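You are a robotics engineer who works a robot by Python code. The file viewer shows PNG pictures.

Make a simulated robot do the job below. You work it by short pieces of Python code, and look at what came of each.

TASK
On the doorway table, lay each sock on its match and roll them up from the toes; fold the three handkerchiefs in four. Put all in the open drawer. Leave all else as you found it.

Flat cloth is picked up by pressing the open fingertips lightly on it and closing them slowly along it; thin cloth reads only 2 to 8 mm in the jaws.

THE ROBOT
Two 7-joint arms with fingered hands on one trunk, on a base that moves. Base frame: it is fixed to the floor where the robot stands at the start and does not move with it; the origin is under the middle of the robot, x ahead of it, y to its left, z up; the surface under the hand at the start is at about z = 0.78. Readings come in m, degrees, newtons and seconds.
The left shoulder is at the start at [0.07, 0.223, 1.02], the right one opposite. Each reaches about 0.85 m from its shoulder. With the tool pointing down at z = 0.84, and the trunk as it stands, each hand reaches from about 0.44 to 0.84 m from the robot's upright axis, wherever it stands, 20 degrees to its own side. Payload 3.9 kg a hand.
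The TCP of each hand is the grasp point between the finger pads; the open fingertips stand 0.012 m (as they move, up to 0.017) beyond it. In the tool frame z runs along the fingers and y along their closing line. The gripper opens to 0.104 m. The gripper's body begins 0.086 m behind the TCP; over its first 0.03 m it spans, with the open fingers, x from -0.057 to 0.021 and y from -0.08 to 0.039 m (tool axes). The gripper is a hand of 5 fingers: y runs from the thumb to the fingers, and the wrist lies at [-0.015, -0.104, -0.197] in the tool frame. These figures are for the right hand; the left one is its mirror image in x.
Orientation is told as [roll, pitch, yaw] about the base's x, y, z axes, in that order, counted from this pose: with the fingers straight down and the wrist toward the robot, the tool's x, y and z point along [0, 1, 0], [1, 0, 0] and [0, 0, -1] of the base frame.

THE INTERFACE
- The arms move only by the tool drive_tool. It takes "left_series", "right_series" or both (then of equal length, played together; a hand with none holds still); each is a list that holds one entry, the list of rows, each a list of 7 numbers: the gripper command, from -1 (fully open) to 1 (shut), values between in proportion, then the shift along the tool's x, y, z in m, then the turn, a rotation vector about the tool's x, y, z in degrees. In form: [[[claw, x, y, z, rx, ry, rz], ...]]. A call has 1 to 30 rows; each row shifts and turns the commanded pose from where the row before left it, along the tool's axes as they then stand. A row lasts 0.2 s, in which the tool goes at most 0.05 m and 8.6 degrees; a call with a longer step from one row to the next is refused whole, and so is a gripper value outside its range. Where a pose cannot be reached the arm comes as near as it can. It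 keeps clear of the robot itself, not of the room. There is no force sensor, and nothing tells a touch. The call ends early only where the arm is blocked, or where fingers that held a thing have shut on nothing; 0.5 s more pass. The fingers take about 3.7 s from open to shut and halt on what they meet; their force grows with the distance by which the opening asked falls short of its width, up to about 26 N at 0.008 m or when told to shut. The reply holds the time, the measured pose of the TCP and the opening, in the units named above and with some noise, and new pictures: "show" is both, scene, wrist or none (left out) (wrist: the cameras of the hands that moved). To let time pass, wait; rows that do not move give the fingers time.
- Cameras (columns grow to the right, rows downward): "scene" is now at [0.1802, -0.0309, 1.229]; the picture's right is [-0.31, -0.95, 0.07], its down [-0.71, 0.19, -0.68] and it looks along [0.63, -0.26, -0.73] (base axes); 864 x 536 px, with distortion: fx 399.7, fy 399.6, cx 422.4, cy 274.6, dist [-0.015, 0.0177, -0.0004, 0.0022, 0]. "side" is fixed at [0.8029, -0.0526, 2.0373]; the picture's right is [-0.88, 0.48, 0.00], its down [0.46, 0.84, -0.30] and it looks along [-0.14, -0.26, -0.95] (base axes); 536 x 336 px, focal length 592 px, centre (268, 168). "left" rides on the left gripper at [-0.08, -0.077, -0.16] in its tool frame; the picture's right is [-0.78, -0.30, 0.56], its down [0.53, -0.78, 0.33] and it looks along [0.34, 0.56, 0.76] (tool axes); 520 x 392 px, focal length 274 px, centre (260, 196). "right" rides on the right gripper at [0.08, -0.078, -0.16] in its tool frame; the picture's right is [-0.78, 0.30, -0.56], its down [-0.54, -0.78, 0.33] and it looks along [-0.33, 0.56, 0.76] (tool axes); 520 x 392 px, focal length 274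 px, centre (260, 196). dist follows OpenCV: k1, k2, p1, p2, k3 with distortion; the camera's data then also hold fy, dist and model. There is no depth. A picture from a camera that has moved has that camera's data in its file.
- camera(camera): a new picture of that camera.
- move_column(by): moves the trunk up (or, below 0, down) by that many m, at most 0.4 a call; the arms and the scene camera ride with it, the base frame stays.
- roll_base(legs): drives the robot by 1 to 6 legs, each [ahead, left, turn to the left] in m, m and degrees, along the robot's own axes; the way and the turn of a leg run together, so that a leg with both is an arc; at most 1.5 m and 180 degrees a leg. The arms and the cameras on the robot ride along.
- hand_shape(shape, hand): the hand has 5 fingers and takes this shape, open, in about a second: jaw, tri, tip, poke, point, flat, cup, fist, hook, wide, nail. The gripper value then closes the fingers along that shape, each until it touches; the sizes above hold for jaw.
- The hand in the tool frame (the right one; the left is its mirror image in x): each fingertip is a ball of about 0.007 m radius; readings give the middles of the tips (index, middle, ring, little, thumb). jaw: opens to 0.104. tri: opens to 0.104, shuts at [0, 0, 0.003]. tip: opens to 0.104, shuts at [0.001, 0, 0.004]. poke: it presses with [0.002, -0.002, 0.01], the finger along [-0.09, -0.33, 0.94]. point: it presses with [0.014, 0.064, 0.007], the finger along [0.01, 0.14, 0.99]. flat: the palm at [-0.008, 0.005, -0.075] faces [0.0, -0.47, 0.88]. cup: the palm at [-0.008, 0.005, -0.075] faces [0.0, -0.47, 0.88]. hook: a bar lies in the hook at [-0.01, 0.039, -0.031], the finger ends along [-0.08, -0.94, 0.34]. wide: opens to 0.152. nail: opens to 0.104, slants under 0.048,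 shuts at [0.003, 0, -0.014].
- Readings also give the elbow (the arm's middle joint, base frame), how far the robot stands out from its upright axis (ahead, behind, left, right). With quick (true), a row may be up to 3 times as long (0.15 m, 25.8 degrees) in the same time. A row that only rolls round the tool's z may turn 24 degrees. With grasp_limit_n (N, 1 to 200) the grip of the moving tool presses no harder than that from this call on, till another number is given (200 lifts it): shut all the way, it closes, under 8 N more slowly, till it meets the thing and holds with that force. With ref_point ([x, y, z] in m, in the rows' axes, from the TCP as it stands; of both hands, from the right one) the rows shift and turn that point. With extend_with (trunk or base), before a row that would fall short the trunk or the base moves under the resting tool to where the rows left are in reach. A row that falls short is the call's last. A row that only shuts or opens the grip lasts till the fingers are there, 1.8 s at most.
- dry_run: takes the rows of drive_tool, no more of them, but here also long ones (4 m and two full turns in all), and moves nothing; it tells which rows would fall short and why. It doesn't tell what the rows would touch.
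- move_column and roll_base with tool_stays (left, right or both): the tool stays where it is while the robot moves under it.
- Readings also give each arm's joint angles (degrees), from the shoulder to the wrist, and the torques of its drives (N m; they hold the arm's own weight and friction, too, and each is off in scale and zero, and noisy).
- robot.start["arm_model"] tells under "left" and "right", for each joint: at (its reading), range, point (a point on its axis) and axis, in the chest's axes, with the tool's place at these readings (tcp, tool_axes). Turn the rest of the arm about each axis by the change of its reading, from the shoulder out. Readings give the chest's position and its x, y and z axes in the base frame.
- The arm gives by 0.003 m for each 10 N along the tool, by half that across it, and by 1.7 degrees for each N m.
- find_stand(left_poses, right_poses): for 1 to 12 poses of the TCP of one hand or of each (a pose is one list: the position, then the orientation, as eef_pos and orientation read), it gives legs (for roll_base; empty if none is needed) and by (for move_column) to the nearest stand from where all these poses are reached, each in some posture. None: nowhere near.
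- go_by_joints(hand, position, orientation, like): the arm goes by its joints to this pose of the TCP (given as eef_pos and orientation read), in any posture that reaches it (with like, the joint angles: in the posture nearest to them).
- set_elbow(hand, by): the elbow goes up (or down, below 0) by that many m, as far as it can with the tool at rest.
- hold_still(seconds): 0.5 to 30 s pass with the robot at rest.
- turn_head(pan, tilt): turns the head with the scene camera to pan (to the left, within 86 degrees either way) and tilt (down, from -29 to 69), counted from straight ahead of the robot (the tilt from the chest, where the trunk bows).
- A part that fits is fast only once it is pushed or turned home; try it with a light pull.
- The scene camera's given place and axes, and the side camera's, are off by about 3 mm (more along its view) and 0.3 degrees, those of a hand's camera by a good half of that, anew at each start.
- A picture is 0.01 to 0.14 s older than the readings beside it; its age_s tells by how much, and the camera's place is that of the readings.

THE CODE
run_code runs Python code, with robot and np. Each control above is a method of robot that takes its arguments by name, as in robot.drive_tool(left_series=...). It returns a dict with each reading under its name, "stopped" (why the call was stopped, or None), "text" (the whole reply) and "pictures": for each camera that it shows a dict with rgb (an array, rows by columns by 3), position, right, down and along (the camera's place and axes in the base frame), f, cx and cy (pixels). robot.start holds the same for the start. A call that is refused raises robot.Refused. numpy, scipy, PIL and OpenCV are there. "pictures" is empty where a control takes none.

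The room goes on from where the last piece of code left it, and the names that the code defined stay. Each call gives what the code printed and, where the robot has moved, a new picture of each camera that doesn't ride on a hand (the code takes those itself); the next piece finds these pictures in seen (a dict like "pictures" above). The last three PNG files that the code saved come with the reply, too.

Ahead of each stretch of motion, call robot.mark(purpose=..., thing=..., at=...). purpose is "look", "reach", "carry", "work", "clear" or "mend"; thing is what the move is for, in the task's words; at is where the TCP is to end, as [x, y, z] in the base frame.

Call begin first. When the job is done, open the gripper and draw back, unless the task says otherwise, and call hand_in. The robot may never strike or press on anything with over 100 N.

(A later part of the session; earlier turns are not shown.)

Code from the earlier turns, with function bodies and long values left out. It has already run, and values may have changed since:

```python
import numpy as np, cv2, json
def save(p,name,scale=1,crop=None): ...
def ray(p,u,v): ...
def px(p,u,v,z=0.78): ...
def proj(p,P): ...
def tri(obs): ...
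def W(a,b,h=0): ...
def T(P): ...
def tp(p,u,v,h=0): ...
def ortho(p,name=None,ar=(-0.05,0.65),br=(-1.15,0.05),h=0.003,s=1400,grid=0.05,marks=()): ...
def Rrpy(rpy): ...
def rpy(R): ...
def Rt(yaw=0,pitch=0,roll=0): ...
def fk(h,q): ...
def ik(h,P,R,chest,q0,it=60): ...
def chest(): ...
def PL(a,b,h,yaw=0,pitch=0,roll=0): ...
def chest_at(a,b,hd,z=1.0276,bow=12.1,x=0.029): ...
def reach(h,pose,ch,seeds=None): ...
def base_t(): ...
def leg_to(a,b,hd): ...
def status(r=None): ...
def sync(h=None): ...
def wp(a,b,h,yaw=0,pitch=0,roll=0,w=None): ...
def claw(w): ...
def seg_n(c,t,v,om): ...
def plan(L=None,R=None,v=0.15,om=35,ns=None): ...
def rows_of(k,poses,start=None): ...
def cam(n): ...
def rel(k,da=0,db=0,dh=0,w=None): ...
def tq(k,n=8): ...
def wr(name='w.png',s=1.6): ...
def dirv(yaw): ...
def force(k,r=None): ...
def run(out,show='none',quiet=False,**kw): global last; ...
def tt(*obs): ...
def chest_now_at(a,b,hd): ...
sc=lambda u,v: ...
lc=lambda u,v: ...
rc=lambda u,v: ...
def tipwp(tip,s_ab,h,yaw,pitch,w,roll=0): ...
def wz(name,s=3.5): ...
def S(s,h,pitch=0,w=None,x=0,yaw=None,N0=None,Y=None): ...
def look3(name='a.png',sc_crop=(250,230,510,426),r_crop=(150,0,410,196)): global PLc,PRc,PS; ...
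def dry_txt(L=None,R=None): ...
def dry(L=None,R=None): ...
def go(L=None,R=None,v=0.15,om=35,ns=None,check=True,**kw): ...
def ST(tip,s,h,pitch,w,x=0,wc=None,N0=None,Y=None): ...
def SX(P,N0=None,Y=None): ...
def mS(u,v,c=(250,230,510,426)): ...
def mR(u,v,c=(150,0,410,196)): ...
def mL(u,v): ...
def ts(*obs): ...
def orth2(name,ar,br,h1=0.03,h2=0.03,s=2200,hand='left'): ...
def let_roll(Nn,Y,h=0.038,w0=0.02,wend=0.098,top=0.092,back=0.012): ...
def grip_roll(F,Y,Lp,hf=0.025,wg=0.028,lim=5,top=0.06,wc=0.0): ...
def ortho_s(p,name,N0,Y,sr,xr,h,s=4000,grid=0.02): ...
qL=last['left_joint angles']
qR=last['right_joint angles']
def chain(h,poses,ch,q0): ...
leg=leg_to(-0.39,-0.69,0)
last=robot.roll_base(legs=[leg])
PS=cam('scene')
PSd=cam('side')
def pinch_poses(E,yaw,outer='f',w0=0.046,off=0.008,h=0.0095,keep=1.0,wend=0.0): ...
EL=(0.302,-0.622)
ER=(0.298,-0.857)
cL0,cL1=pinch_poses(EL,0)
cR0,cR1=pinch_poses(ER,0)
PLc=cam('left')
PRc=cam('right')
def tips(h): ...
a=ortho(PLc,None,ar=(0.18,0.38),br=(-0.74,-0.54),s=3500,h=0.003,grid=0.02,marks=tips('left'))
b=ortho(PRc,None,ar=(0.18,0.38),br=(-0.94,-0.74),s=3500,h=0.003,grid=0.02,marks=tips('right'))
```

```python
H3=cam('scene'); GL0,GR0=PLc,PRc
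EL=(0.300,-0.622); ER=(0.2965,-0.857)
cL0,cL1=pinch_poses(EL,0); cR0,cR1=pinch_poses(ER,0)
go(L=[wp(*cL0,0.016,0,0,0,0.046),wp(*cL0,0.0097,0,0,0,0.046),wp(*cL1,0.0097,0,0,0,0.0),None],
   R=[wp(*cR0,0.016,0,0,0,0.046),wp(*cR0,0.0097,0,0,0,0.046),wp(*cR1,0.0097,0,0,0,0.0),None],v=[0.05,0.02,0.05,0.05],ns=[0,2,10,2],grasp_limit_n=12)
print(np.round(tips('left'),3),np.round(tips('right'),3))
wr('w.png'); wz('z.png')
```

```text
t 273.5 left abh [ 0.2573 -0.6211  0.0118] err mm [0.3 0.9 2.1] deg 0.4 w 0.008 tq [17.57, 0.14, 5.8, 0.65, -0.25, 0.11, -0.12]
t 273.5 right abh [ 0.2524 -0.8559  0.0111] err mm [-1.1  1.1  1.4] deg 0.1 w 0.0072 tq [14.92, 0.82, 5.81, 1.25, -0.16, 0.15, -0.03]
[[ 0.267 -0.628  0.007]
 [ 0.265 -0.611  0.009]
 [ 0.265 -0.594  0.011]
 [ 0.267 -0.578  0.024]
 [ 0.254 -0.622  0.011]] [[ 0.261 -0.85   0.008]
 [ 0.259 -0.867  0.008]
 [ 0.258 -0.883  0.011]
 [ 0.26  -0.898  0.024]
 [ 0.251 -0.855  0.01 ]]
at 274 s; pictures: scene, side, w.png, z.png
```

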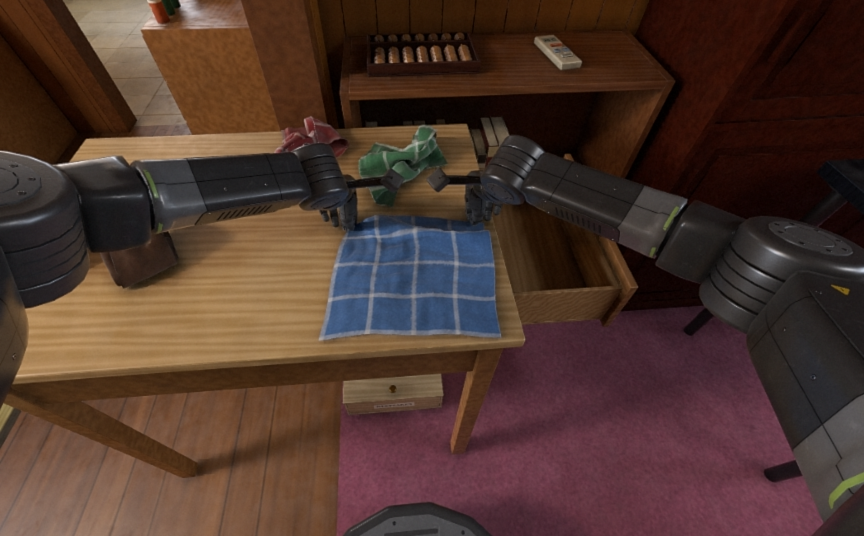

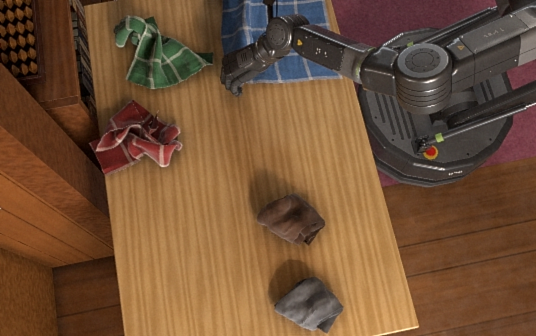

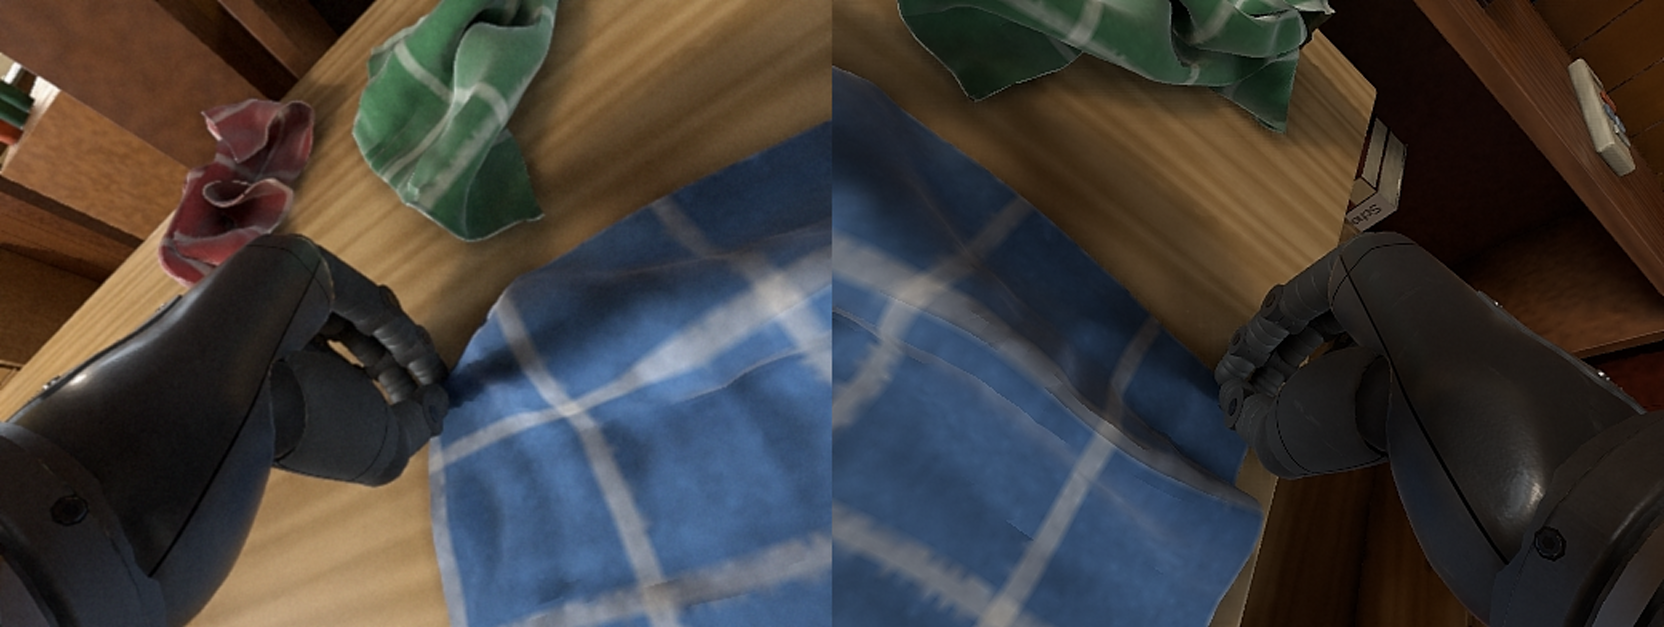

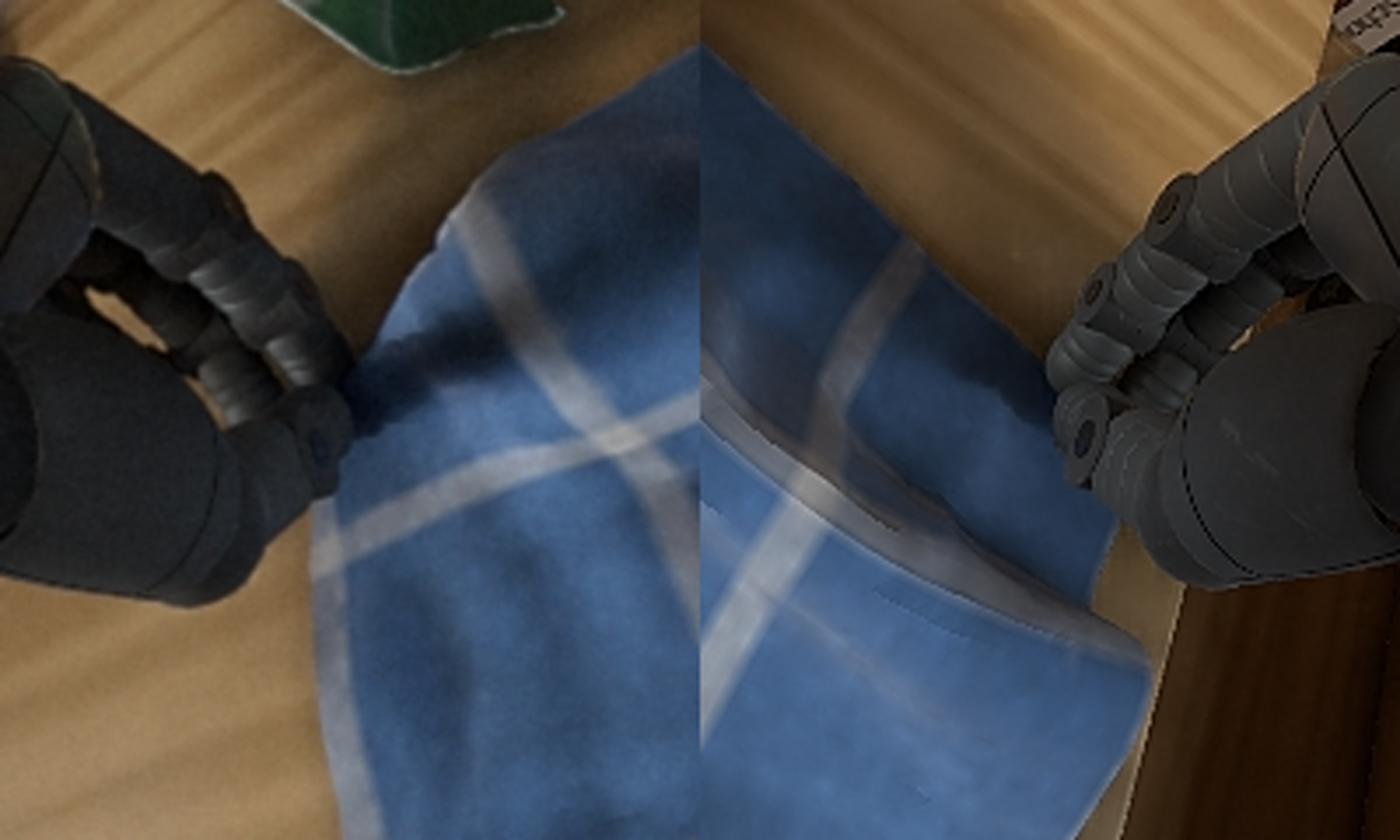

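```python
PS=cam('scene'); PLc=cam('left'); PRc=cam('right'); PSd=cam('side')
print(last['left_fingertips'],last['right_fingertips'])
g=lambda im:(255*(im/255.)**0.6).astype(np.uint8)
save(g(PS['rgb']),'s.png',6,(300,170,540,350))
a=ortho(PLc,None,ar=(0.16,0.34),br=(-0.74,-0.54),s=3500,h=0.003,grid=0.02,marks=tips('left')); b=ortho(PRc,None,ar=(0.16,0.34),br=(-0.94,-0.74),s=3500,h=0.003,grid=0.02,marks=tips('right'))
save(g(np.hstack([a,b])),'o.png')
save(g(np.hstack([PLc['rgb'][190:310,210:330],PRc['rgb'][190:310,190:310]])),'z.png',7)
```

```text
[[-0.0066, 0.0101, 0.0046], [0.0103, 0.0076, 0.0033], [0.0272, 0.0073, 0.0005], [0.0429, 0.0096, -0.0119], [-0.0011, -0.0035, 0.0003]] [[0.0059, 0.0088, 0.0028], [-0.0106, 0.0068, 0.0028], [-0.0271, 0.0057, 0.0002], [-0.0425, 0.0072, -0.0126], [0.0005, -0.001, 0.0008]]
at 274 s; pictures: s.png, o.png, z.png
```

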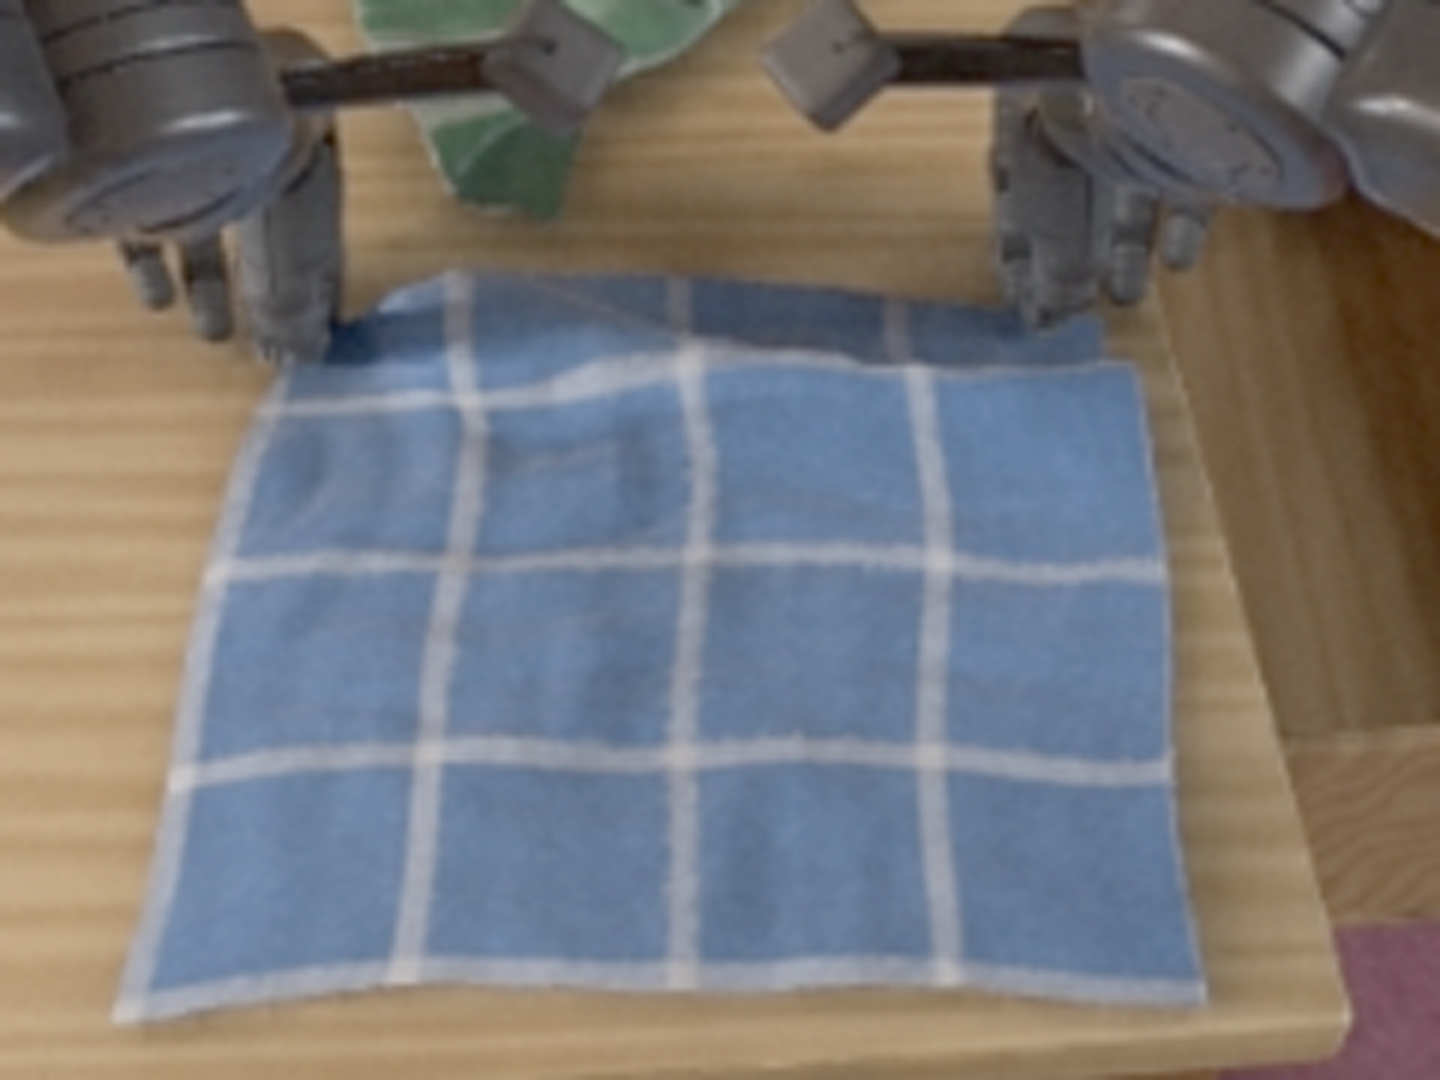

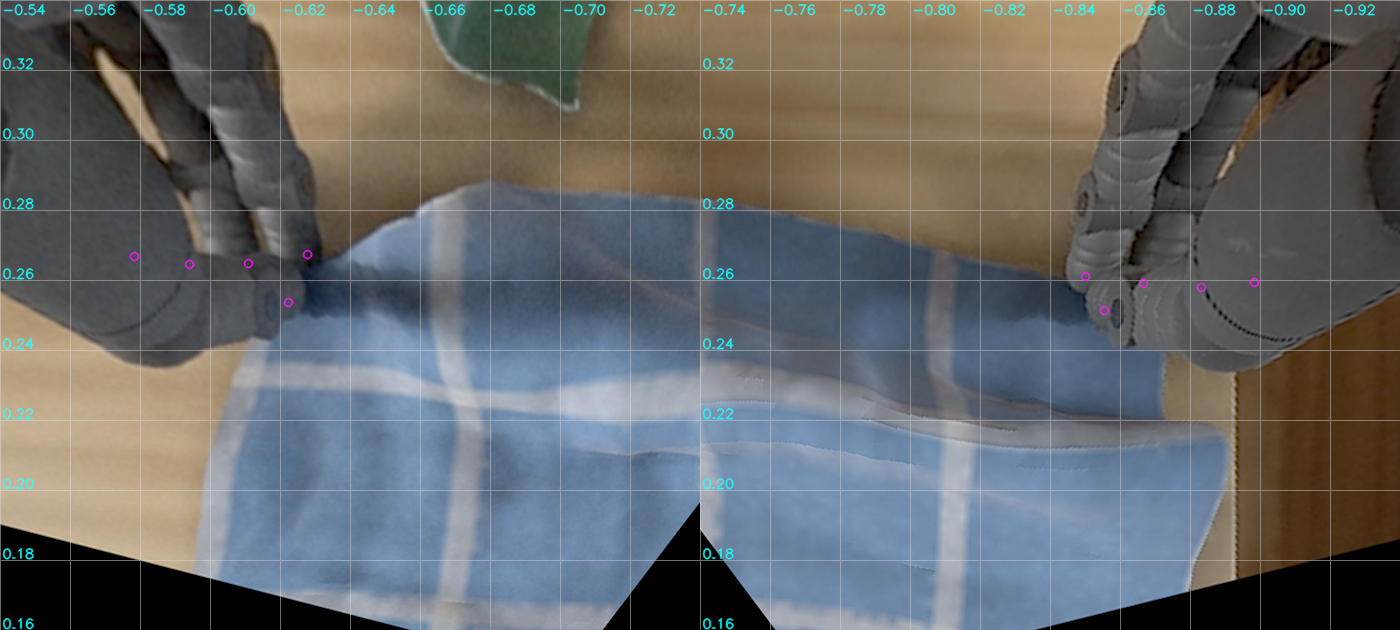

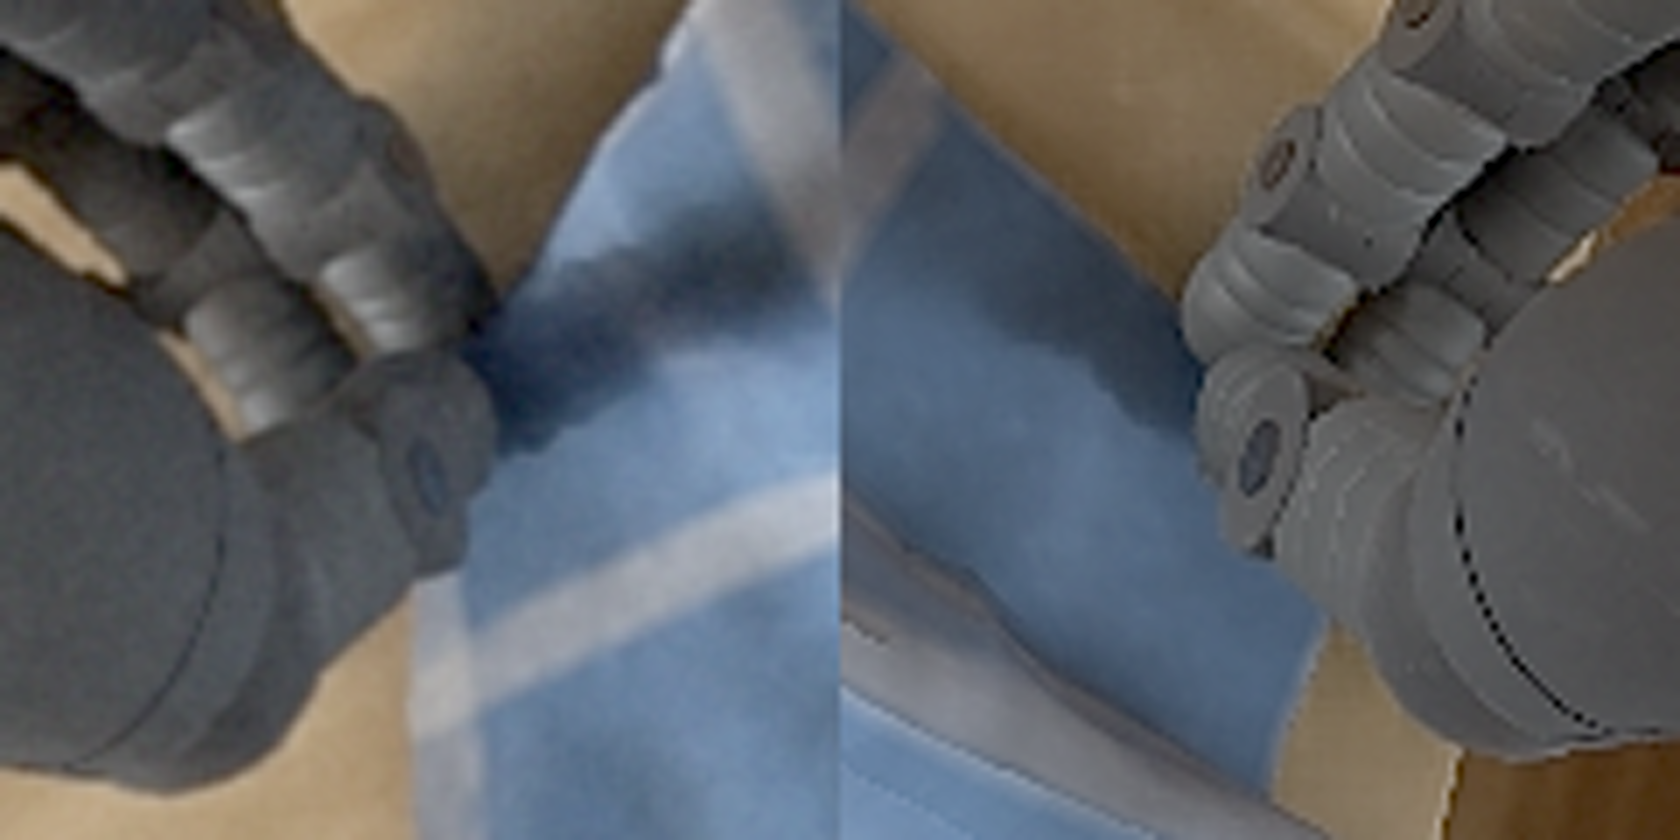

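```python
robot.mark(purpose="work",thing="blue handkerchief",at=list(map(float,W(*cR1,0.032))))
try:
    go(L=[wp(*cL1,0.032,0,0,0,0.0)],R=[wp(*cR1,0.032,0,0,0,0.0)],v=0.04)
except RuntimeError as e: print(e)
def zz(name='z.png',s=4.2):
    global PS,PLc,PRc
    PS=cam('scene'); PLc=cam('left'); PRc=cam('right')
    save(g(np.hstack([PLc['rgb'][150:370,200:400],PRc['rgb'][150:370,120:320]])),name,s)
zz(); print(last['left_fingertips'],last['right_fingertips'])
save(g(PS['rgb']),'s.png',6,(300,170,540,350))
```

```text
t 275.4 left abh [ 0.2564 -0.6213  0.0319] err mm [-0.6  0.7 -0.1] deg 0.3 w 0.0036 tq [20.6, 0.37, 7.22, 0.28, -0.73, 0.26, 0.03]
t 275.4 right abh [ 0.2524 -0.8565  0.0314] err mm [-1.1  0.5 -0.6] deg 0.2 w 0.0 tq [16.66, 0.22, 6.99, 1.32, -0.5, 0.44, 0.09]
[[-0.0062, 0.0092, 0.0045], [0.0112, 0.0056, 0.0016], [0.0271, 0.0032, 0.0011], [0.0427, 0.0053, -0.0126], [-0.0011, -0.0035, 0.0003]] [[0.0066, 0.0023, 0.0043], [-0.0104, 0.0029, 0.0042], [-0.0283, 0.0039, 0.0], [-0.0427, 0.0061, -0.0116], [-0.0007, -0.0072, 0.0046]]
at 275 s; pictures: scene, side, z.png, s.png
```

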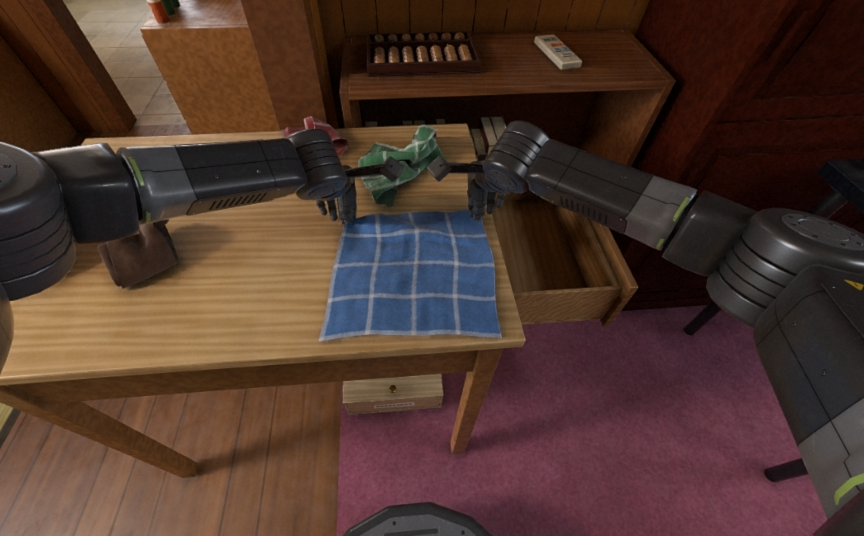

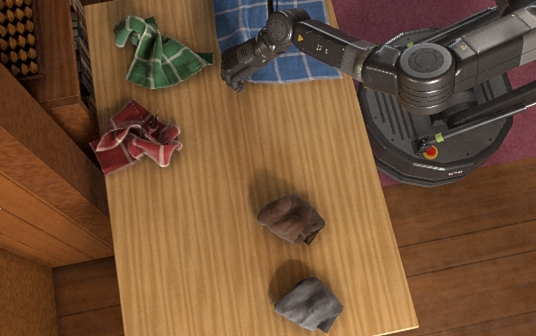

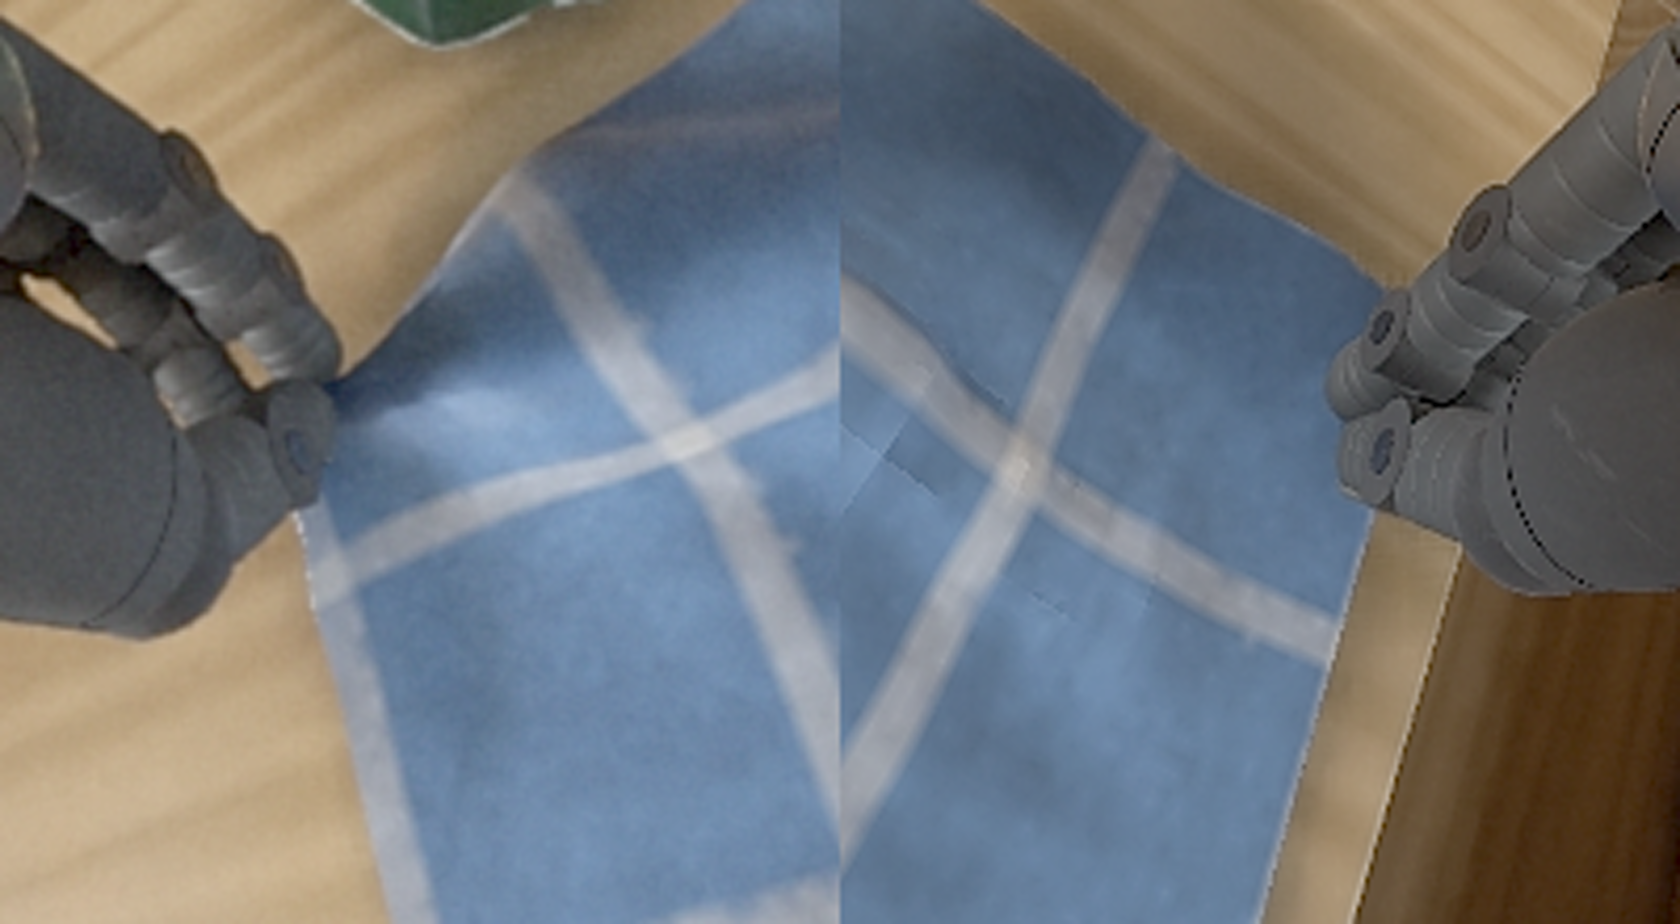

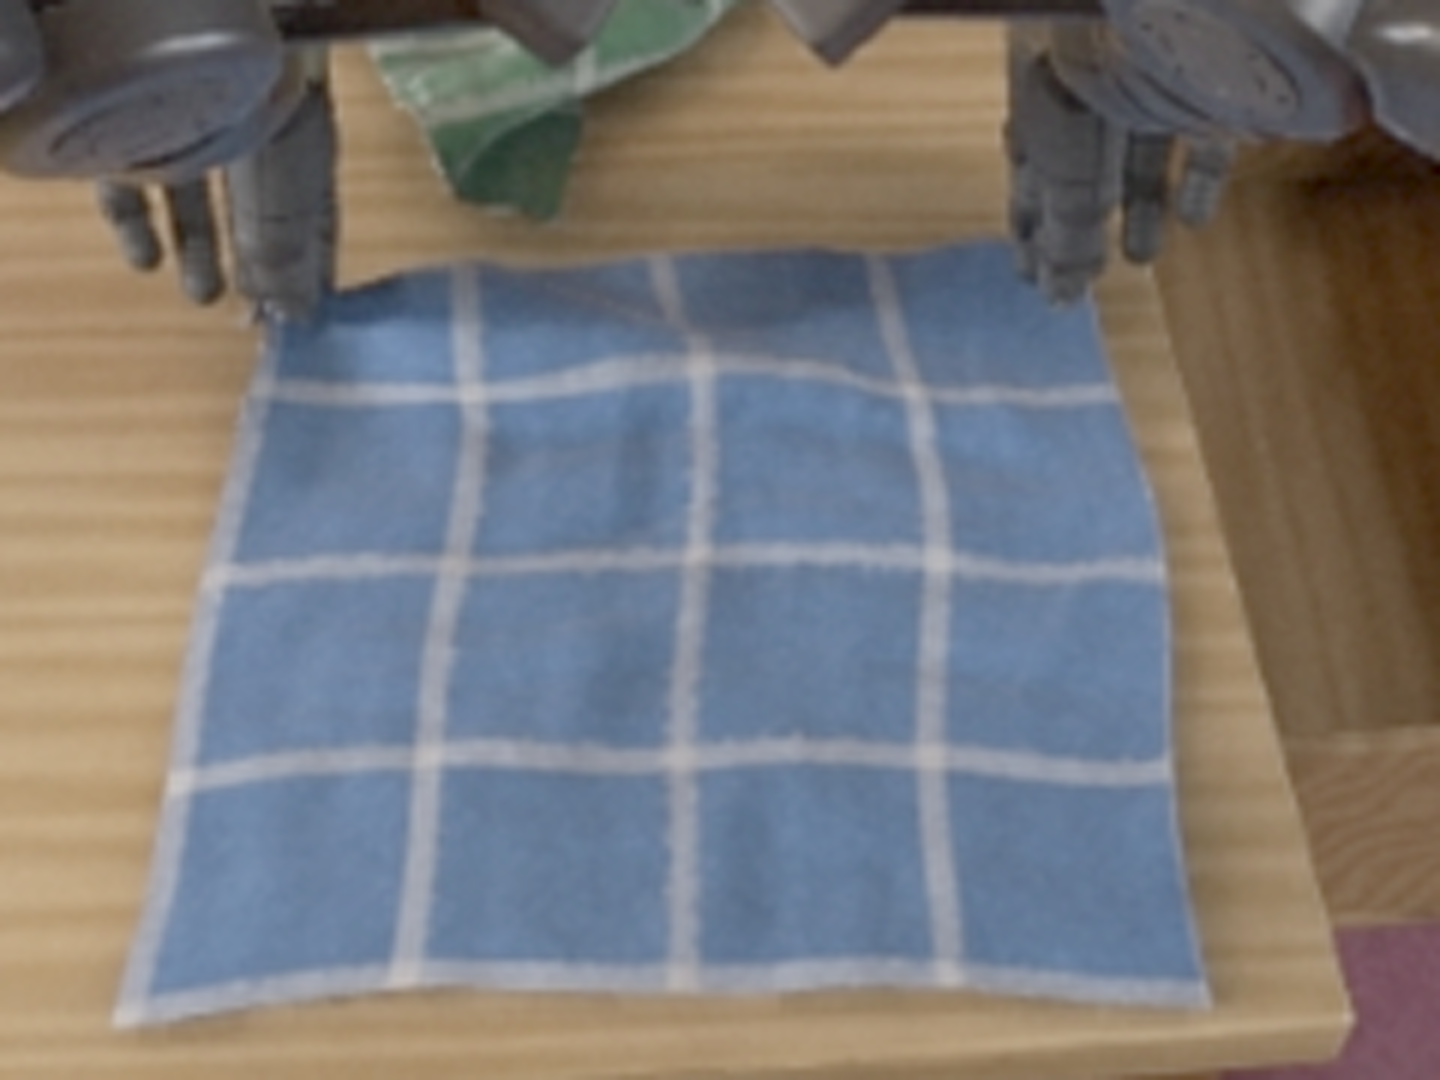

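```python
status()
PLc=cam('left'); PRc=cam('right'); PS=cam('scene')
a=ortho(PLc,None,ar=(0.16,0.34),br=(-0.74,-0.54),s=3500,h=0.01,grid=0.02,marks=tips('left')); b=ortho(PRc,None,ar=(0.16,0.34),br=(-0.94,-0.74),s=3500,h=0.002,grid=0.02,marks=tips('right'))
save(g(np.hstack([a,b])),'o.png')
ortho(PS,'o2.png',ar=(-0.02,0.34),br=(-0.92,-0.54),s=2400,h=0.002,grid=0.02)
```

```text
t 275.4 stopped None
left abh [ 0.2564 -0.6213  0.0319] rpy [-0.2 -0.1 -0.2] w 0.0036 q [93.0, 17.0, -111.5, 69.3, 59.2, -50.1, 70.9] tq [20.6, 0.37, 7.22, 0.28, -0.73, 0.26, 0.03]
right abh [ 0.2524 -0.8565  0.0314] rpy [-0.2  0.1  0. ] w 0.0 q [75.5, 30.0, -80.6, 75.1, 45.3, -60.8, 53.2] tq [16.66, 0.22, 6.99, 1.32, -0.5, 0.44, 0.09]
at 278 s; pictures: o.png, o2.png
```

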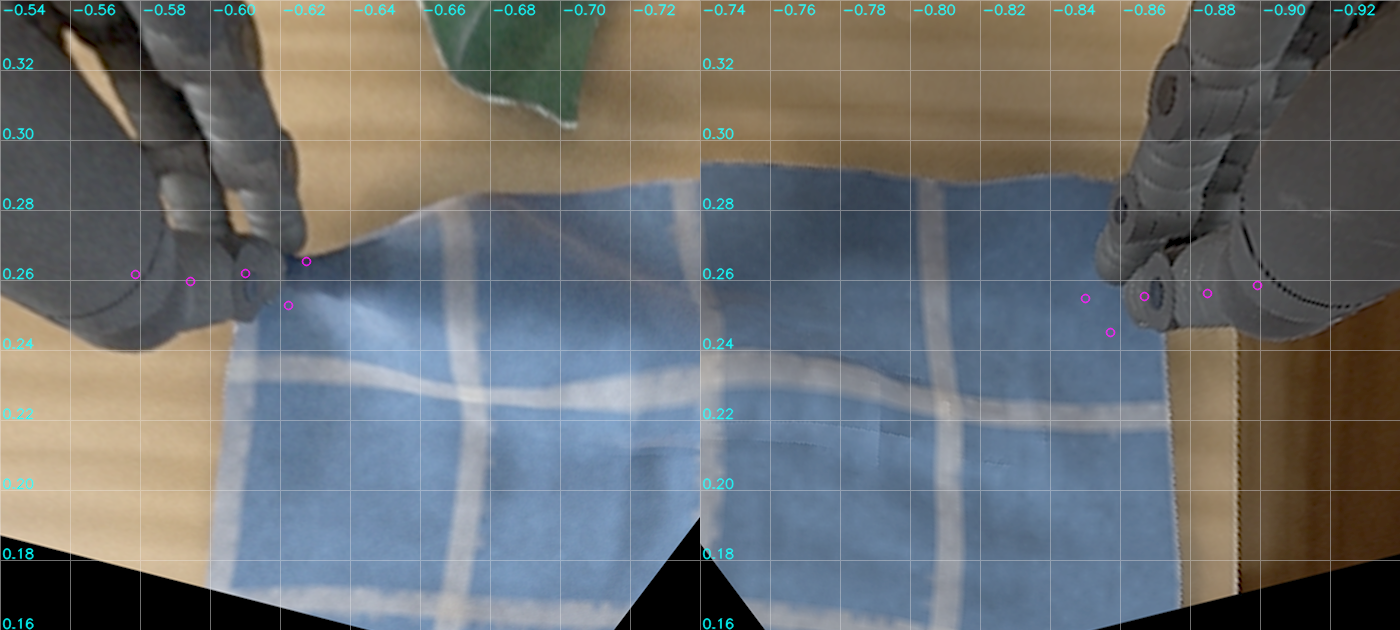

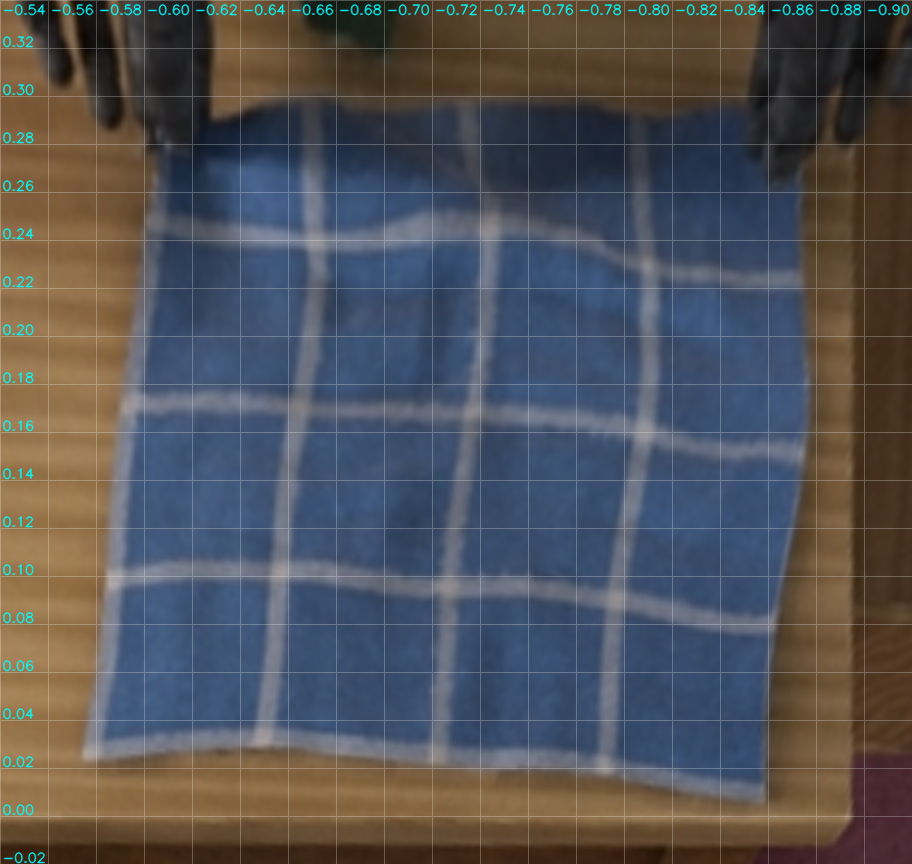

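```python
ER=(0.289,-0.851)
cR0,cR1=pinch_poses(ER,0,w0=0.05,off=0.007); print(cR0,cR1)
robot.mark(purpose="mend",thing="blue handkerchief",at=list(map(float,W(*cR1,0.01))))
cm=(cR0+cR1)/2
go(R=[wp(*cR0,0.022,0,-2,0,0.05),wp(*cR0,0.0135,0,-2,0,0.05),wp(*cR0,0.0085,0,-2,0,0.05),wp(*cm,0.0085,0,-3.5,0,0.025)],v=[0.05,0.04,0.02,0.05],ns=[0,0,2,6])
zz(); print(last['right_fingertips']); print(np.round(tips('right'),4))
```

```text
[ 0.264 -0.851] [ 0.241 -0.851]
t 281.8 right abh [ 0.2529 -0.8493  0.0105] err mm [0.4 1.7 2. ] deg 0.2 w 0.0212 tq [14.18, 0.85, 5.75, 1.13, 0.01, 0.03, -0.02]
[[0.0058, 0.0141, 0.003], [-0.0108, 0.0172, 0.0034], [-0.0283, 0.0142, 0.0003], [-0.044, 0.016, -0.0119], [0.0015, -0.0073, 0.0002]]
[[ 0.2671 -0.8435  0.0084]
 [ 0.2703 -0.8601  0.0082]
 [ 0.2671 -0.8776  0.0112]
 [ 0.2681 -0.8932  0.0235]
 [ 0.2456 -0.8478  0.0098]]
at 282 s; pictures: scene, side, z.png
```

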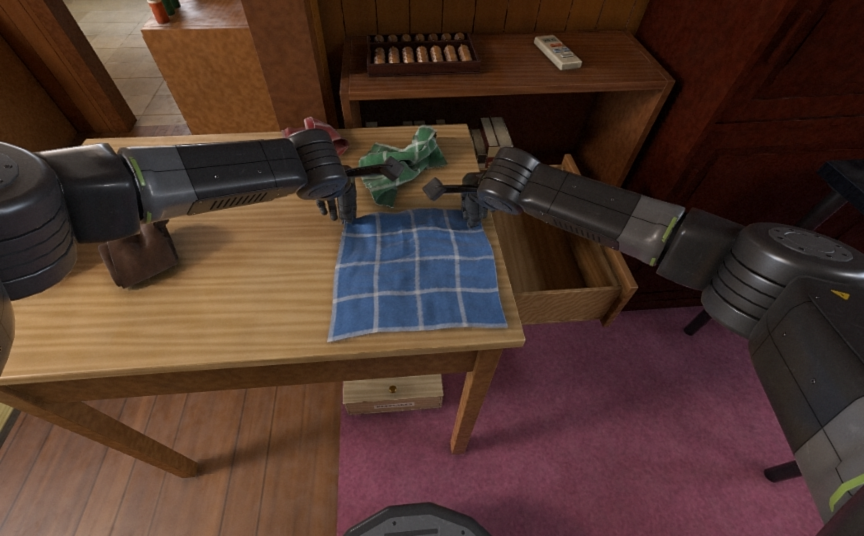

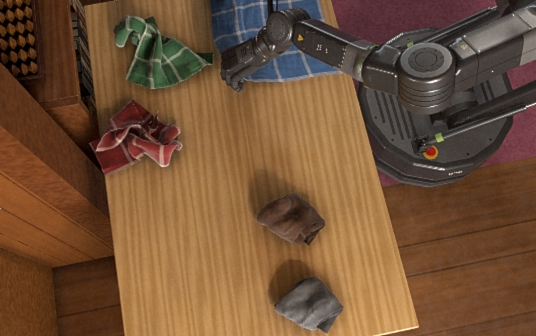

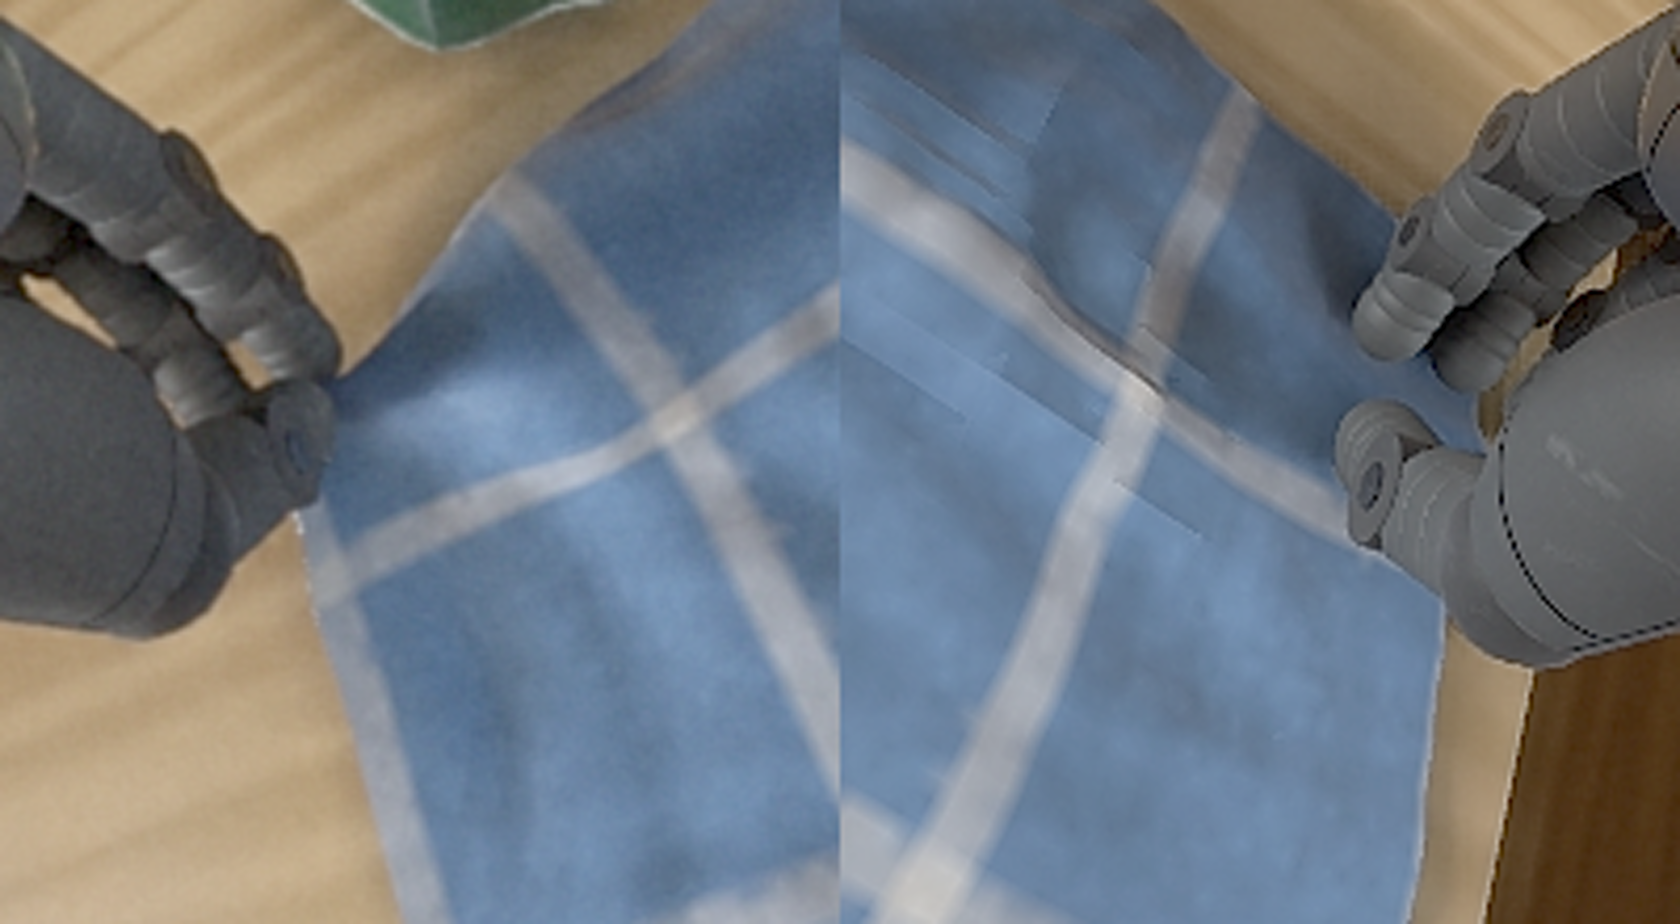

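```python
save(g(PRc['rgb'][170:320,190:310]),'z.png',8)
save(g(PS['rgb']),'s.png',9,(400,180,530,270))
a=ortho(PRc,None,ar=(0.16,0.34),br=(-0.94,-0.74),s=4500,h=0.002,grid=0.02,marks=tips('right'))
save(g(a),'o.png')
```

```text
at 282 s; pictures: z.png, s.png, o.png
```

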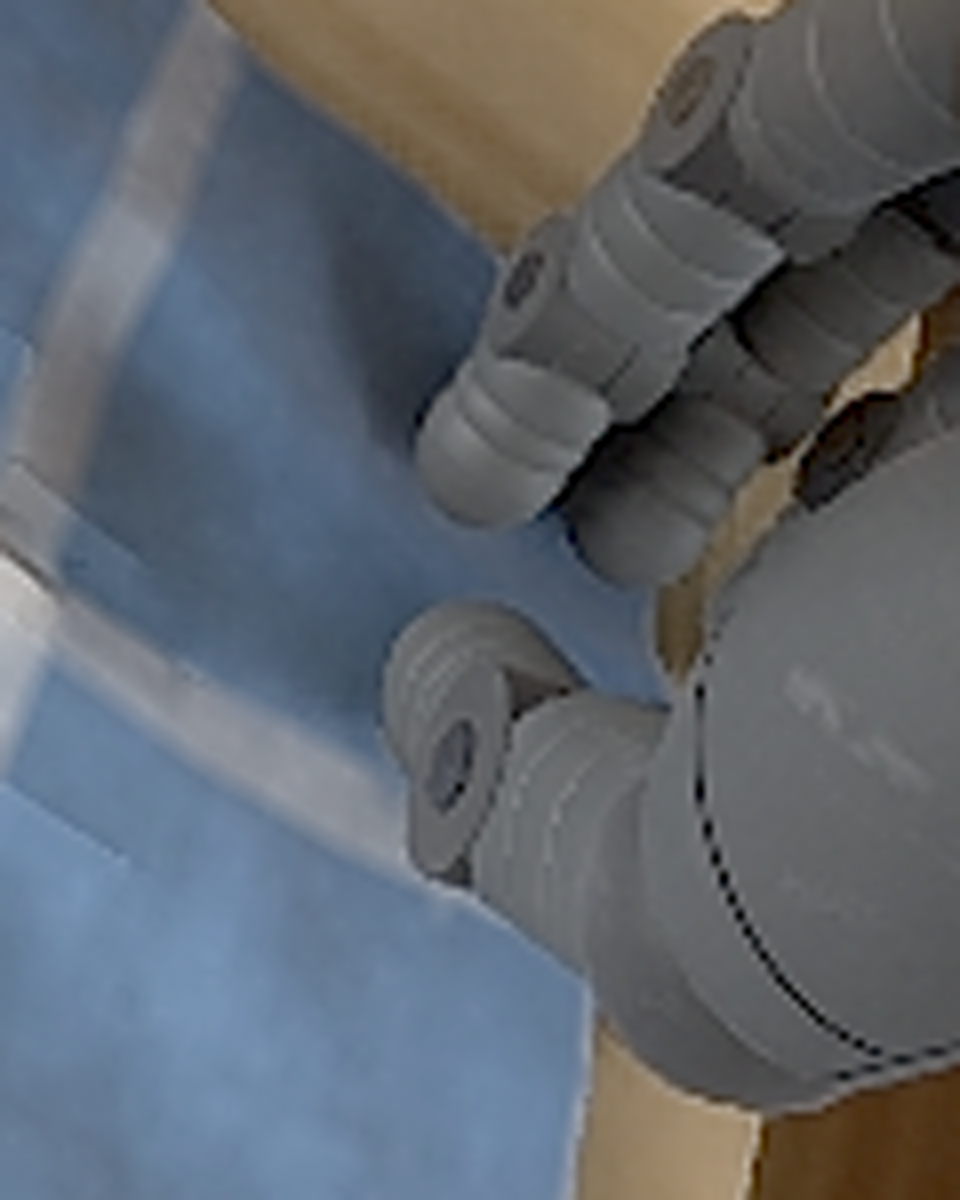

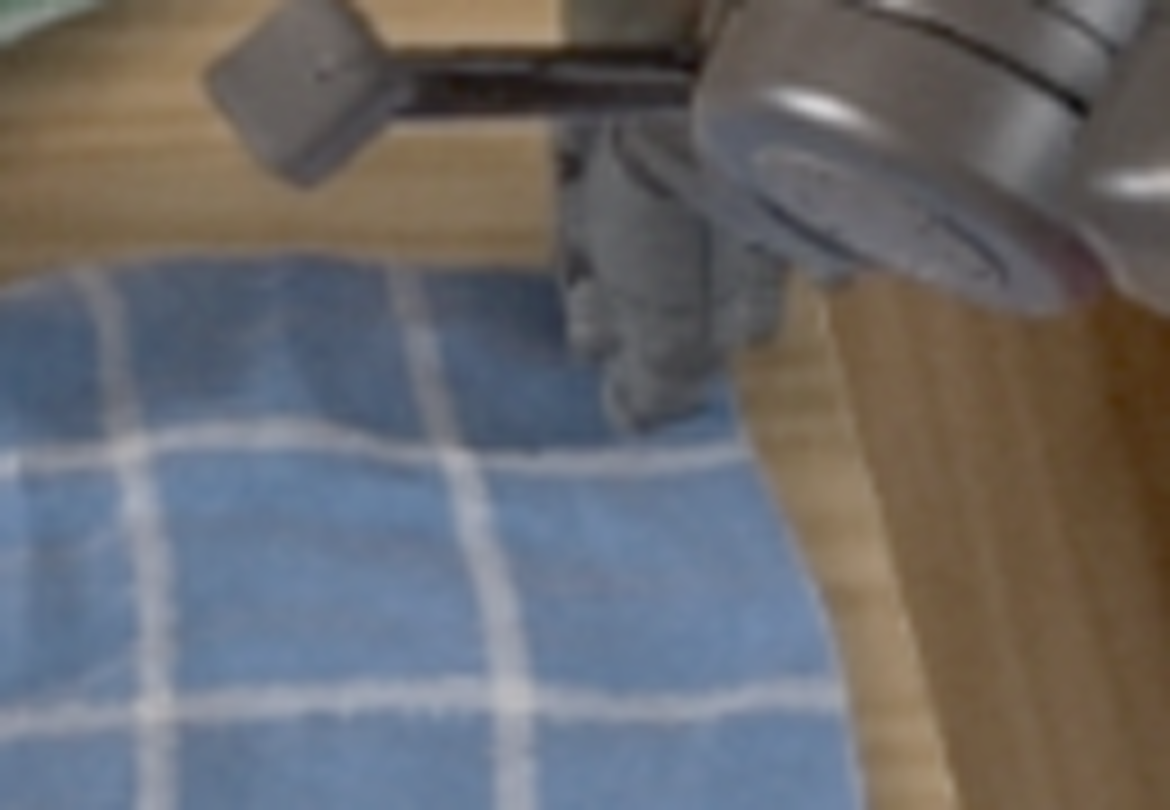

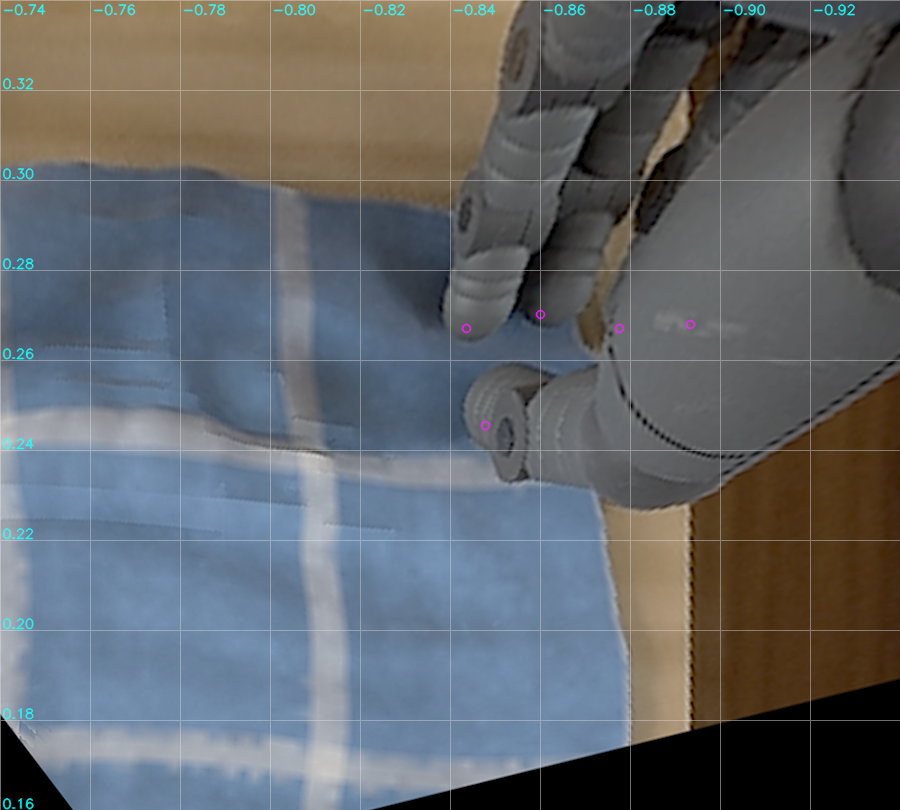

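```python
c2=cm+np.array([-0.004,0])
go(R=[wp(*c2,0.008,0,-3,0,0.0),None],v=0.05,ns=[7,2])
zz('z0.png'); print(last['right_fingertips'])
try: go(R=[wp(*c2,0.030,0,-1,0,0.0)],v=0.04)
except RuntimeError as e: print(e)
zz(); print(last['right_fingertips']); save(g(PS['rgb']),'s.png',6,(300,170,540,350))
```

```text
t 284.6 right abh [ 0.2488 -0.8488  0.0134] err mm [0.3 2.2 5.4] deg 0.4 w 0.0 tq [11.7, 0.88, 3.9, 0.23, 0.18, -0.31, -0.09]
[[0.0066, 0.0056, 0.0047], [-0.011, 0.0029, 0.0054], [-0.0282, 0.0001, -0.0006], [-0.0415, 0.0022, -0.0121], [-0.0009, -0.0031, 0.0042]]
t 286.1 right abh [ 0.2475 -0.8497  0.0302] err mm [-1.   1.3  0.2] deg 0.1 w 0.0 tq [16.97, 0.42, 7.05, 1.6, -0.53, 0.41, 0.09]
[[0.0061, 0.0049, 0.0051], [-0.0108, 0.0025, 0.0044], [-0.028, 0.0025, 0.0002], [-0.0415, 0.0039, -0.0117], [0.0, -0.004, 0.0039]]
at 286 s; pictures: scene, side, z0.png, z.png, s.png
```

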